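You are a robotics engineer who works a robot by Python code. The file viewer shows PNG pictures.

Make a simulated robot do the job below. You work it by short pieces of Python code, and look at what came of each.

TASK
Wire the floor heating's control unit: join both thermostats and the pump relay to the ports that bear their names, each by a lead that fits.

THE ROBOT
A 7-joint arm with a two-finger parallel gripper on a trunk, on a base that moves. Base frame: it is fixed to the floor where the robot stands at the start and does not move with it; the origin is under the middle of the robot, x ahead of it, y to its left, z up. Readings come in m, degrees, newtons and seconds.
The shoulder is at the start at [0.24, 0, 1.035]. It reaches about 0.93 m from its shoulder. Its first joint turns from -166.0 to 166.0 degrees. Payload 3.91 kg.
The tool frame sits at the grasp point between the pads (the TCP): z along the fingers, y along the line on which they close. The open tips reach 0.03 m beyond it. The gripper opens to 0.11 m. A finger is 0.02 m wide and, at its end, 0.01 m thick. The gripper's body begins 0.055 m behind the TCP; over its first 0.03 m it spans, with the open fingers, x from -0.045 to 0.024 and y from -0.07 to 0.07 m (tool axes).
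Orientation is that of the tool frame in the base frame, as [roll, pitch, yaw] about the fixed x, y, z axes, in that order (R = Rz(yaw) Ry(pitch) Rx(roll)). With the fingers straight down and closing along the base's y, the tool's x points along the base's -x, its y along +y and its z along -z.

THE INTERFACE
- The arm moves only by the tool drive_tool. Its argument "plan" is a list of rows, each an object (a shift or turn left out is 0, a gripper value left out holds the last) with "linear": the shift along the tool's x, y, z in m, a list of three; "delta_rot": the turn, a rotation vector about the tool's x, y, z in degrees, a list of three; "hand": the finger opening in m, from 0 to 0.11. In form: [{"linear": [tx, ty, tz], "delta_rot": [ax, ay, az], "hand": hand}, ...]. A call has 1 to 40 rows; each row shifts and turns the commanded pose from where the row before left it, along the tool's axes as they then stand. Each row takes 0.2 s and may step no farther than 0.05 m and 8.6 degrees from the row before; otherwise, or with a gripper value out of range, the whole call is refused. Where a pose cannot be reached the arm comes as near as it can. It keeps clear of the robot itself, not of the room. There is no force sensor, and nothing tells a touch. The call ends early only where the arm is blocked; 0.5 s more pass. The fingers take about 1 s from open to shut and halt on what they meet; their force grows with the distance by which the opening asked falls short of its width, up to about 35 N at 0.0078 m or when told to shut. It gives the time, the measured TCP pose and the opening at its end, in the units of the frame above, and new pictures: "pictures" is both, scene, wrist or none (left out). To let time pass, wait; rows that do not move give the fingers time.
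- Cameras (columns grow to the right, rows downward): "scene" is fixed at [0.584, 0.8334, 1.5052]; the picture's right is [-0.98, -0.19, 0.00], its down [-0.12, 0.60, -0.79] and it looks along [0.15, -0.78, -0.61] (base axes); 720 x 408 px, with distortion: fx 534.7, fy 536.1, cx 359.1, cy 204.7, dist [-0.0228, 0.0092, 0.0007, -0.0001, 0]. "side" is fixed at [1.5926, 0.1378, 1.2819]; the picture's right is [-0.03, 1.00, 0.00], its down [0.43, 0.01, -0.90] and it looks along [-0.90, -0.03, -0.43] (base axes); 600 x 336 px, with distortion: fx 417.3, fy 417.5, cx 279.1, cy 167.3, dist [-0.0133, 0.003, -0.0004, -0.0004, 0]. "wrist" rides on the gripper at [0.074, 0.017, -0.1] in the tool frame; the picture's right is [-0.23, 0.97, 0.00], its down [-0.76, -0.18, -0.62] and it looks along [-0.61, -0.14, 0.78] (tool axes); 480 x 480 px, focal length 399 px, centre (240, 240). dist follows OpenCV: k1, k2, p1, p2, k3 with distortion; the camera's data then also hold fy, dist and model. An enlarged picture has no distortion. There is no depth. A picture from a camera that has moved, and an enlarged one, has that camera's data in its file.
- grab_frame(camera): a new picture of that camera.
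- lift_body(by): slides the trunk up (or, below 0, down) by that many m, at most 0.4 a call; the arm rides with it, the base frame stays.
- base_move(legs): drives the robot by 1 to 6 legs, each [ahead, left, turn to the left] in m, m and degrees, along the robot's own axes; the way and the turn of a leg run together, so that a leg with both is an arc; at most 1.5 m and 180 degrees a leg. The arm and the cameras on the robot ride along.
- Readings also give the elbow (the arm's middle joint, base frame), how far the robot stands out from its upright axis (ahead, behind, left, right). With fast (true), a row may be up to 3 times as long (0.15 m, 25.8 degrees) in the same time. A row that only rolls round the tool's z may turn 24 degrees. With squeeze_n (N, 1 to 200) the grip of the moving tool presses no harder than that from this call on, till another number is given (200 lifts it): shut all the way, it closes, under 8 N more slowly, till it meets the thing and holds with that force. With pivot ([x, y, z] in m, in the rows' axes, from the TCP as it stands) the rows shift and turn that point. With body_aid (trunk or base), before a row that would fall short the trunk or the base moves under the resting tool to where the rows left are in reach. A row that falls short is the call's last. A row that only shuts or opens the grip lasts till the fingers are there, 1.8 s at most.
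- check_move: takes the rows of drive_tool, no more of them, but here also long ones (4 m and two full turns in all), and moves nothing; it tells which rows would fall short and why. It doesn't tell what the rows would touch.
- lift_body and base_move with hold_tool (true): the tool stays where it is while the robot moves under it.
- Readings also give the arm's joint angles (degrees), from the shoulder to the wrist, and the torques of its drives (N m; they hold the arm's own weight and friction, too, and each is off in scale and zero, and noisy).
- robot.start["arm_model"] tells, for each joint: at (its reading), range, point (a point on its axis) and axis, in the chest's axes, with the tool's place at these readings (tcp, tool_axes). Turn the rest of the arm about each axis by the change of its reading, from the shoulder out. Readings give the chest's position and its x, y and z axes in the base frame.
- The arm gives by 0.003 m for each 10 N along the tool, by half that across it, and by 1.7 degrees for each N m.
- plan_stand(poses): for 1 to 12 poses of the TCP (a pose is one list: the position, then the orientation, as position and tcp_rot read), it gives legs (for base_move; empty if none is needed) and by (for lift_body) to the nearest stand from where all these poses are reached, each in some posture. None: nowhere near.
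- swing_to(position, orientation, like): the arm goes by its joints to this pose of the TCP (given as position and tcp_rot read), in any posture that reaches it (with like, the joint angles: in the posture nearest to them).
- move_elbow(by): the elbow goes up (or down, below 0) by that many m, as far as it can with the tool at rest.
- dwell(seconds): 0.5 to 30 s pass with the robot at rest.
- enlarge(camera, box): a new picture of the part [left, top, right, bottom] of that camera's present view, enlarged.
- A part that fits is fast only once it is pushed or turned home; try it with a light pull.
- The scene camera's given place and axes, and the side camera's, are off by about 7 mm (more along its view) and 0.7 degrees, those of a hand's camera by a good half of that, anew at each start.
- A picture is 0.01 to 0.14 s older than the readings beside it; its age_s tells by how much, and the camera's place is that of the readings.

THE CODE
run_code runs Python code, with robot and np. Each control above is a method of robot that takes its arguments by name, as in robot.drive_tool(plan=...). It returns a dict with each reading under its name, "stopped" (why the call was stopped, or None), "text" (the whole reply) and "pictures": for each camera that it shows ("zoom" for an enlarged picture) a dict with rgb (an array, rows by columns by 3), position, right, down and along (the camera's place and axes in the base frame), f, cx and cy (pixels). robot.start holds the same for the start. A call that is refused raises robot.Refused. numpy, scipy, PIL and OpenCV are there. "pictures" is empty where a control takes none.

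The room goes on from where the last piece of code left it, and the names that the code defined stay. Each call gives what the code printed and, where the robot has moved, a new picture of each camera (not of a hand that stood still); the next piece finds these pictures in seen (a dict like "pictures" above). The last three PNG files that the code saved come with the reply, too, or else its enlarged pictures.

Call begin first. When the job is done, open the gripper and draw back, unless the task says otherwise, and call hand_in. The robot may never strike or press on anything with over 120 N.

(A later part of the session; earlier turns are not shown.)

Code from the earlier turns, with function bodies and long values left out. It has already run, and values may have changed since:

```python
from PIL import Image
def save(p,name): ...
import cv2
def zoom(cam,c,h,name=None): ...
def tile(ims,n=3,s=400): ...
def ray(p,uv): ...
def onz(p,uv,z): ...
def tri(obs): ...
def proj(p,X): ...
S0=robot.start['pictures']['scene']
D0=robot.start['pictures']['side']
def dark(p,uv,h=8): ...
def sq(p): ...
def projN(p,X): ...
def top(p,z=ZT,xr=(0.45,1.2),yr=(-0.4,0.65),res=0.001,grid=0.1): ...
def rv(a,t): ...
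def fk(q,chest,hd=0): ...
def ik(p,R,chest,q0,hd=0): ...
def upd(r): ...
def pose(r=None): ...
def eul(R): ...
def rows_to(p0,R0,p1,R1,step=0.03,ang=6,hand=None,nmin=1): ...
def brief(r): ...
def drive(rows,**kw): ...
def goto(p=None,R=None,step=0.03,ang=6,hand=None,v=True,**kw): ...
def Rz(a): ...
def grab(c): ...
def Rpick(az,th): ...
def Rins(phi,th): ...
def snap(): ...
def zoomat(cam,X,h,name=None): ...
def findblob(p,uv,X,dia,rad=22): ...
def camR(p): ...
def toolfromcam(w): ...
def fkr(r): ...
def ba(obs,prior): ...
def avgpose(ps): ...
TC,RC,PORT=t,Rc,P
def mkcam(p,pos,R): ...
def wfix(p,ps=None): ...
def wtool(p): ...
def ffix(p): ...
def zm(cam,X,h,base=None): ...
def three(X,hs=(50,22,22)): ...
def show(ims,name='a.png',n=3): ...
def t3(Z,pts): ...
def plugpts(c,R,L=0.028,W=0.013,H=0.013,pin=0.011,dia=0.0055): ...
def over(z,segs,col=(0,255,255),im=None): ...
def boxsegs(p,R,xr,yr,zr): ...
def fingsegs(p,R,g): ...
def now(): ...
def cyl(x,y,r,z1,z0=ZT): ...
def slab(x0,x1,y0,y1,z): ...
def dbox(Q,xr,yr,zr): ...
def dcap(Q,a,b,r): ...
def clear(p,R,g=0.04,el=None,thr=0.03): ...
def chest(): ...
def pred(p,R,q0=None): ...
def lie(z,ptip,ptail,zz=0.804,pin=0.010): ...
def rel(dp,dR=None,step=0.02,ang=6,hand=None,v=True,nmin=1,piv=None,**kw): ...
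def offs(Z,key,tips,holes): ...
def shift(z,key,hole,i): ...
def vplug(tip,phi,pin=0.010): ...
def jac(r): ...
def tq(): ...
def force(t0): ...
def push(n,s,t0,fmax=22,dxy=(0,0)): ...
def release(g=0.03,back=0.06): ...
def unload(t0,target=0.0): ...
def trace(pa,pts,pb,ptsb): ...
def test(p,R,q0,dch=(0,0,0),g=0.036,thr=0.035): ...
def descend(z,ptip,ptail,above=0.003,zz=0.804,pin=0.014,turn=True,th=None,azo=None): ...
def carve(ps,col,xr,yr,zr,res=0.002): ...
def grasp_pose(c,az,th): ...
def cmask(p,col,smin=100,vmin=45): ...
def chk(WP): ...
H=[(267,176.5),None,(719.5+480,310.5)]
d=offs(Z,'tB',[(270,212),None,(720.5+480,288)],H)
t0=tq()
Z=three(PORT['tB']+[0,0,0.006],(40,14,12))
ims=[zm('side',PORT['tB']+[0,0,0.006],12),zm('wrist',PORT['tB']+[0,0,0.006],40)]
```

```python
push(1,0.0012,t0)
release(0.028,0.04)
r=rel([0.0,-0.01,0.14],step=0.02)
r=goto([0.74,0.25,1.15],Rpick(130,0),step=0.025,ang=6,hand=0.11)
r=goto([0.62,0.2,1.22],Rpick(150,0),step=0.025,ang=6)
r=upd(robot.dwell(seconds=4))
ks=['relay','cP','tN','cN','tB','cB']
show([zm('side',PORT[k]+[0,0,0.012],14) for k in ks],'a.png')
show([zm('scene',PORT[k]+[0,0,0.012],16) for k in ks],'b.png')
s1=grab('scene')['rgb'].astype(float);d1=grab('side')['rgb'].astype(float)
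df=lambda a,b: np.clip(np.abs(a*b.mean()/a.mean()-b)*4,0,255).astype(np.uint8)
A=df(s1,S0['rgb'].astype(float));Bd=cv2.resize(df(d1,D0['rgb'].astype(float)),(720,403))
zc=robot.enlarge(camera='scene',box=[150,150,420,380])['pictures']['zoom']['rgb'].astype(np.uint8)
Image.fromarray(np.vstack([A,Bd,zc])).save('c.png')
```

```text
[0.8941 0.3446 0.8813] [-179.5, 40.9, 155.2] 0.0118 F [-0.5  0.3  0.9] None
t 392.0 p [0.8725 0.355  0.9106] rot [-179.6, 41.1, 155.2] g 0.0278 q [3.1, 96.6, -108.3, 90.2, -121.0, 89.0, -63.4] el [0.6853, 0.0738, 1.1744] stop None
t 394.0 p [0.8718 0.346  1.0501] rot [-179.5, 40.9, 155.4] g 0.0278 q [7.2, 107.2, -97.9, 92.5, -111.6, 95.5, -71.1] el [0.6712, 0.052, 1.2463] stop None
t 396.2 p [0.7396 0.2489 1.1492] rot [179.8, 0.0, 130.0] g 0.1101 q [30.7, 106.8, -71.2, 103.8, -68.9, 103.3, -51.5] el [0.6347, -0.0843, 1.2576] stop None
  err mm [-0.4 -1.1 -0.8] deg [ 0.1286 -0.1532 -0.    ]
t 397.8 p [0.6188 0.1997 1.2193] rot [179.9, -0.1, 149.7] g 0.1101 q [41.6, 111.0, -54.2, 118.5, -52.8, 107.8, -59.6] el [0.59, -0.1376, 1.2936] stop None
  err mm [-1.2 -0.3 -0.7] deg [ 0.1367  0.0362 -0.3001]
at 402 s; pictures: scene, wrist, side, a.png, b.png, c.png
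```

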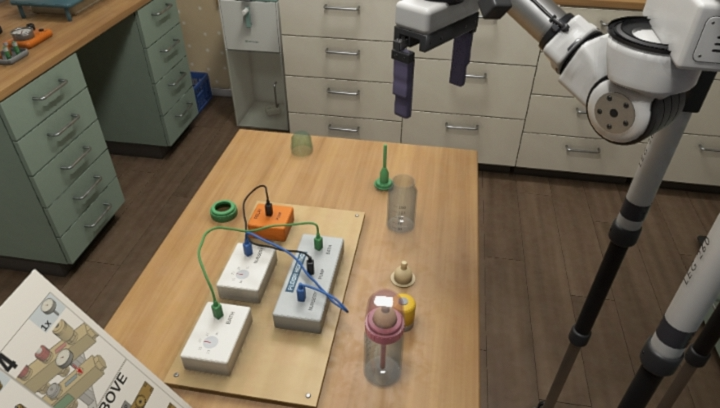

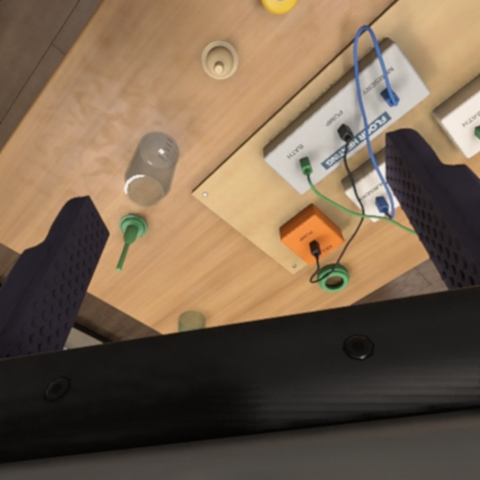

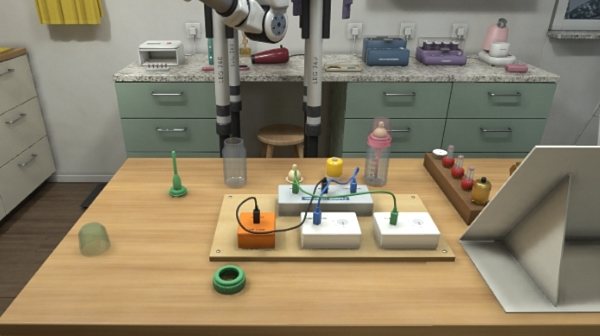

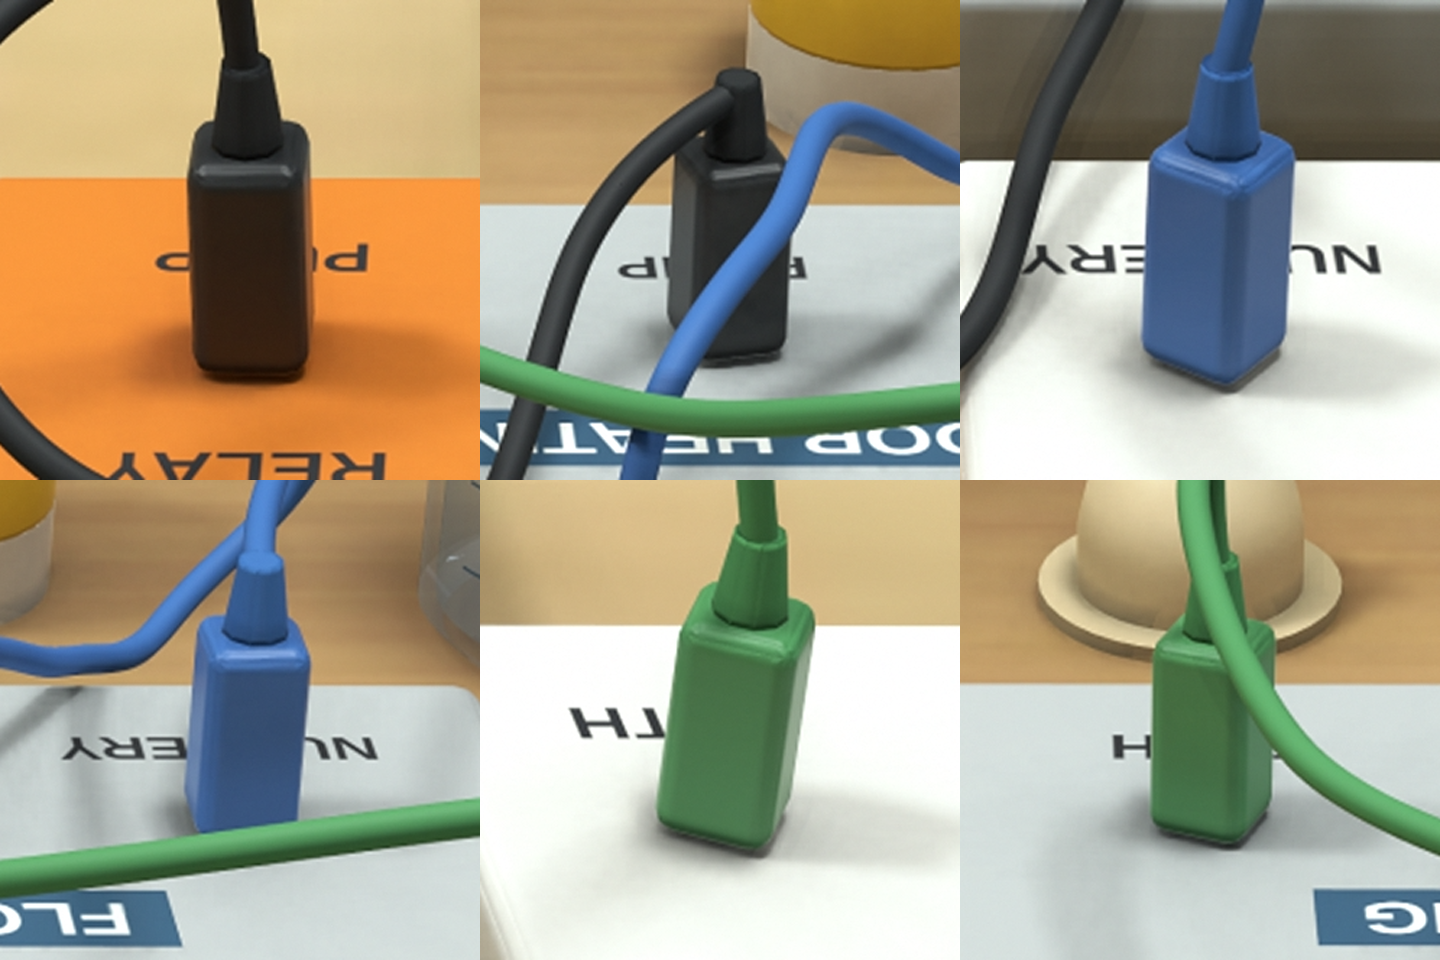

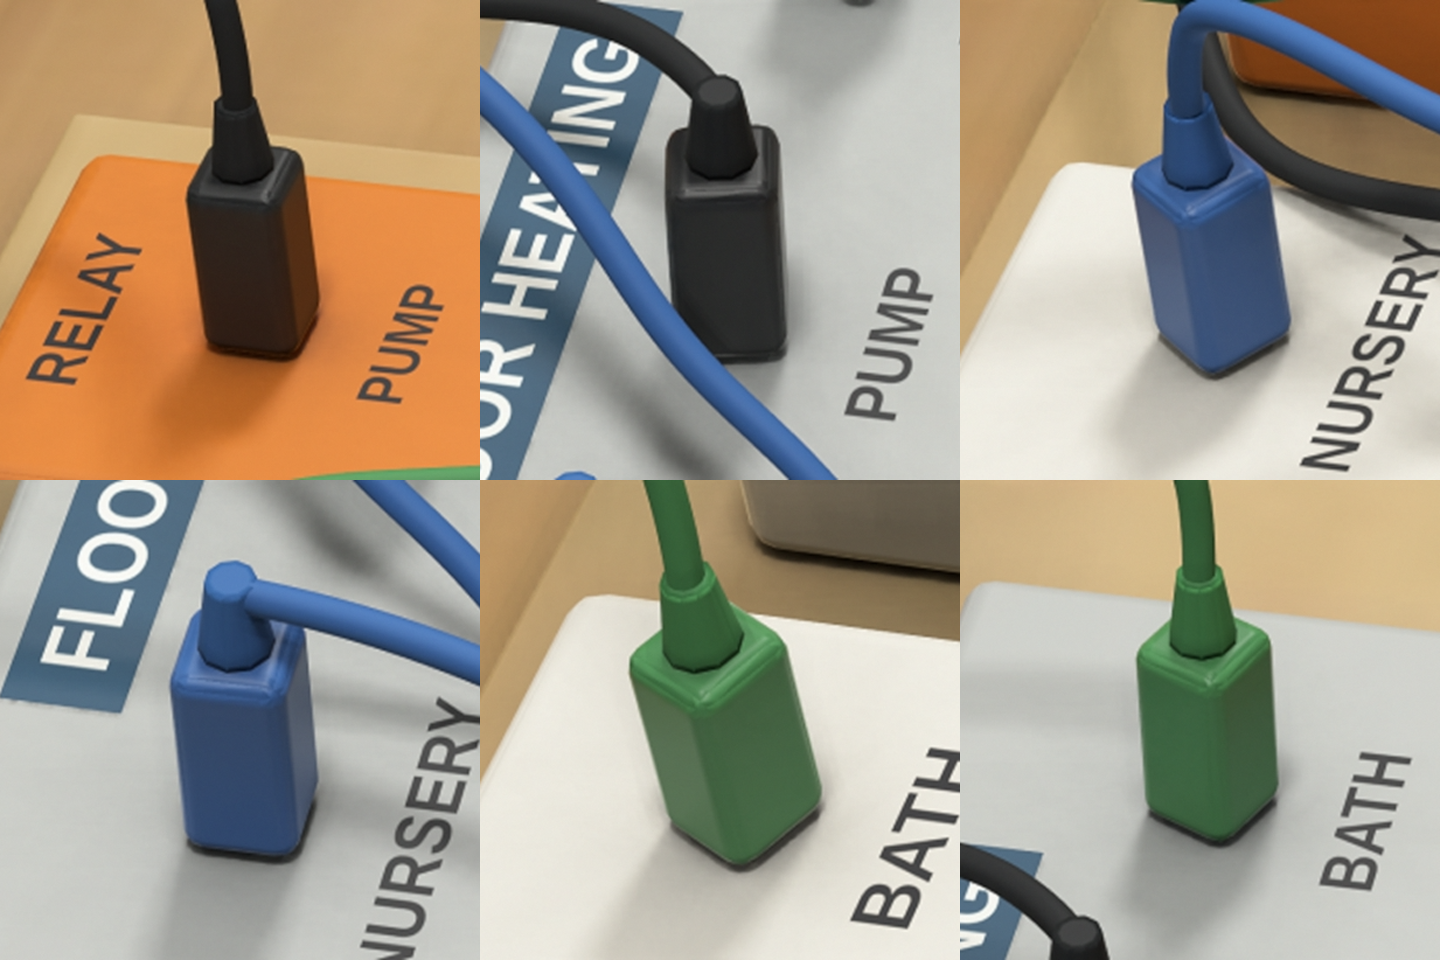

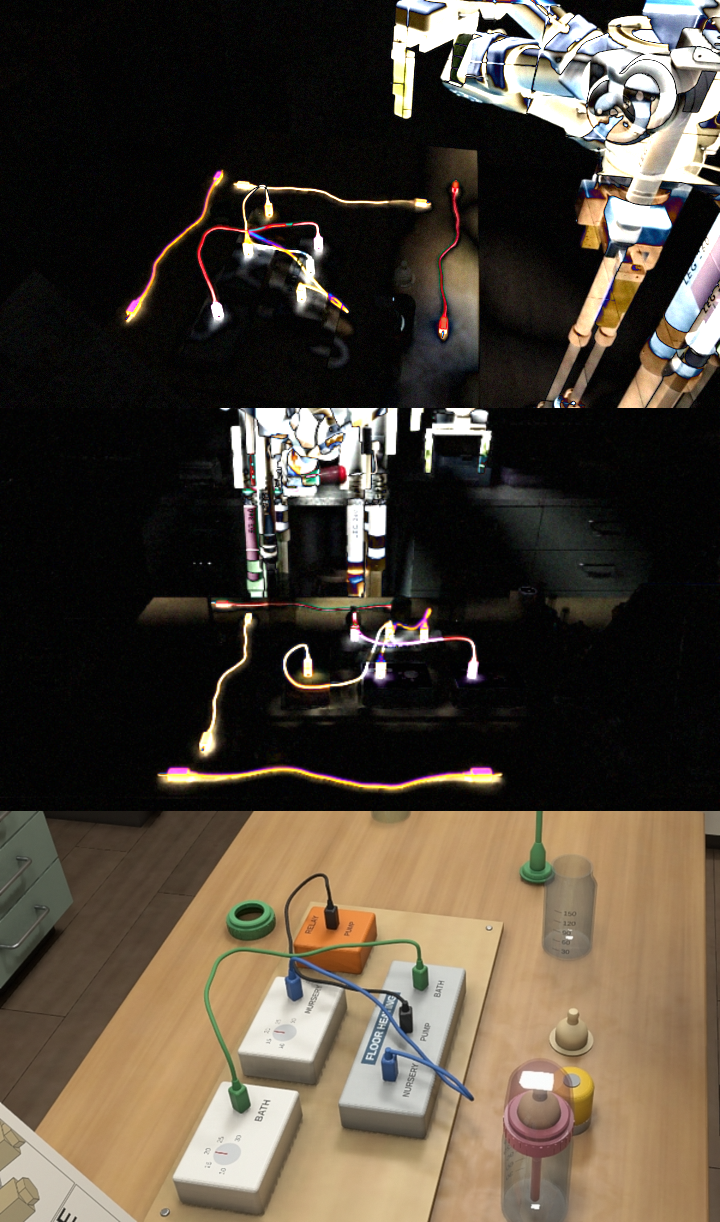

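Request:
hand_in()

```text
Handed in.
```

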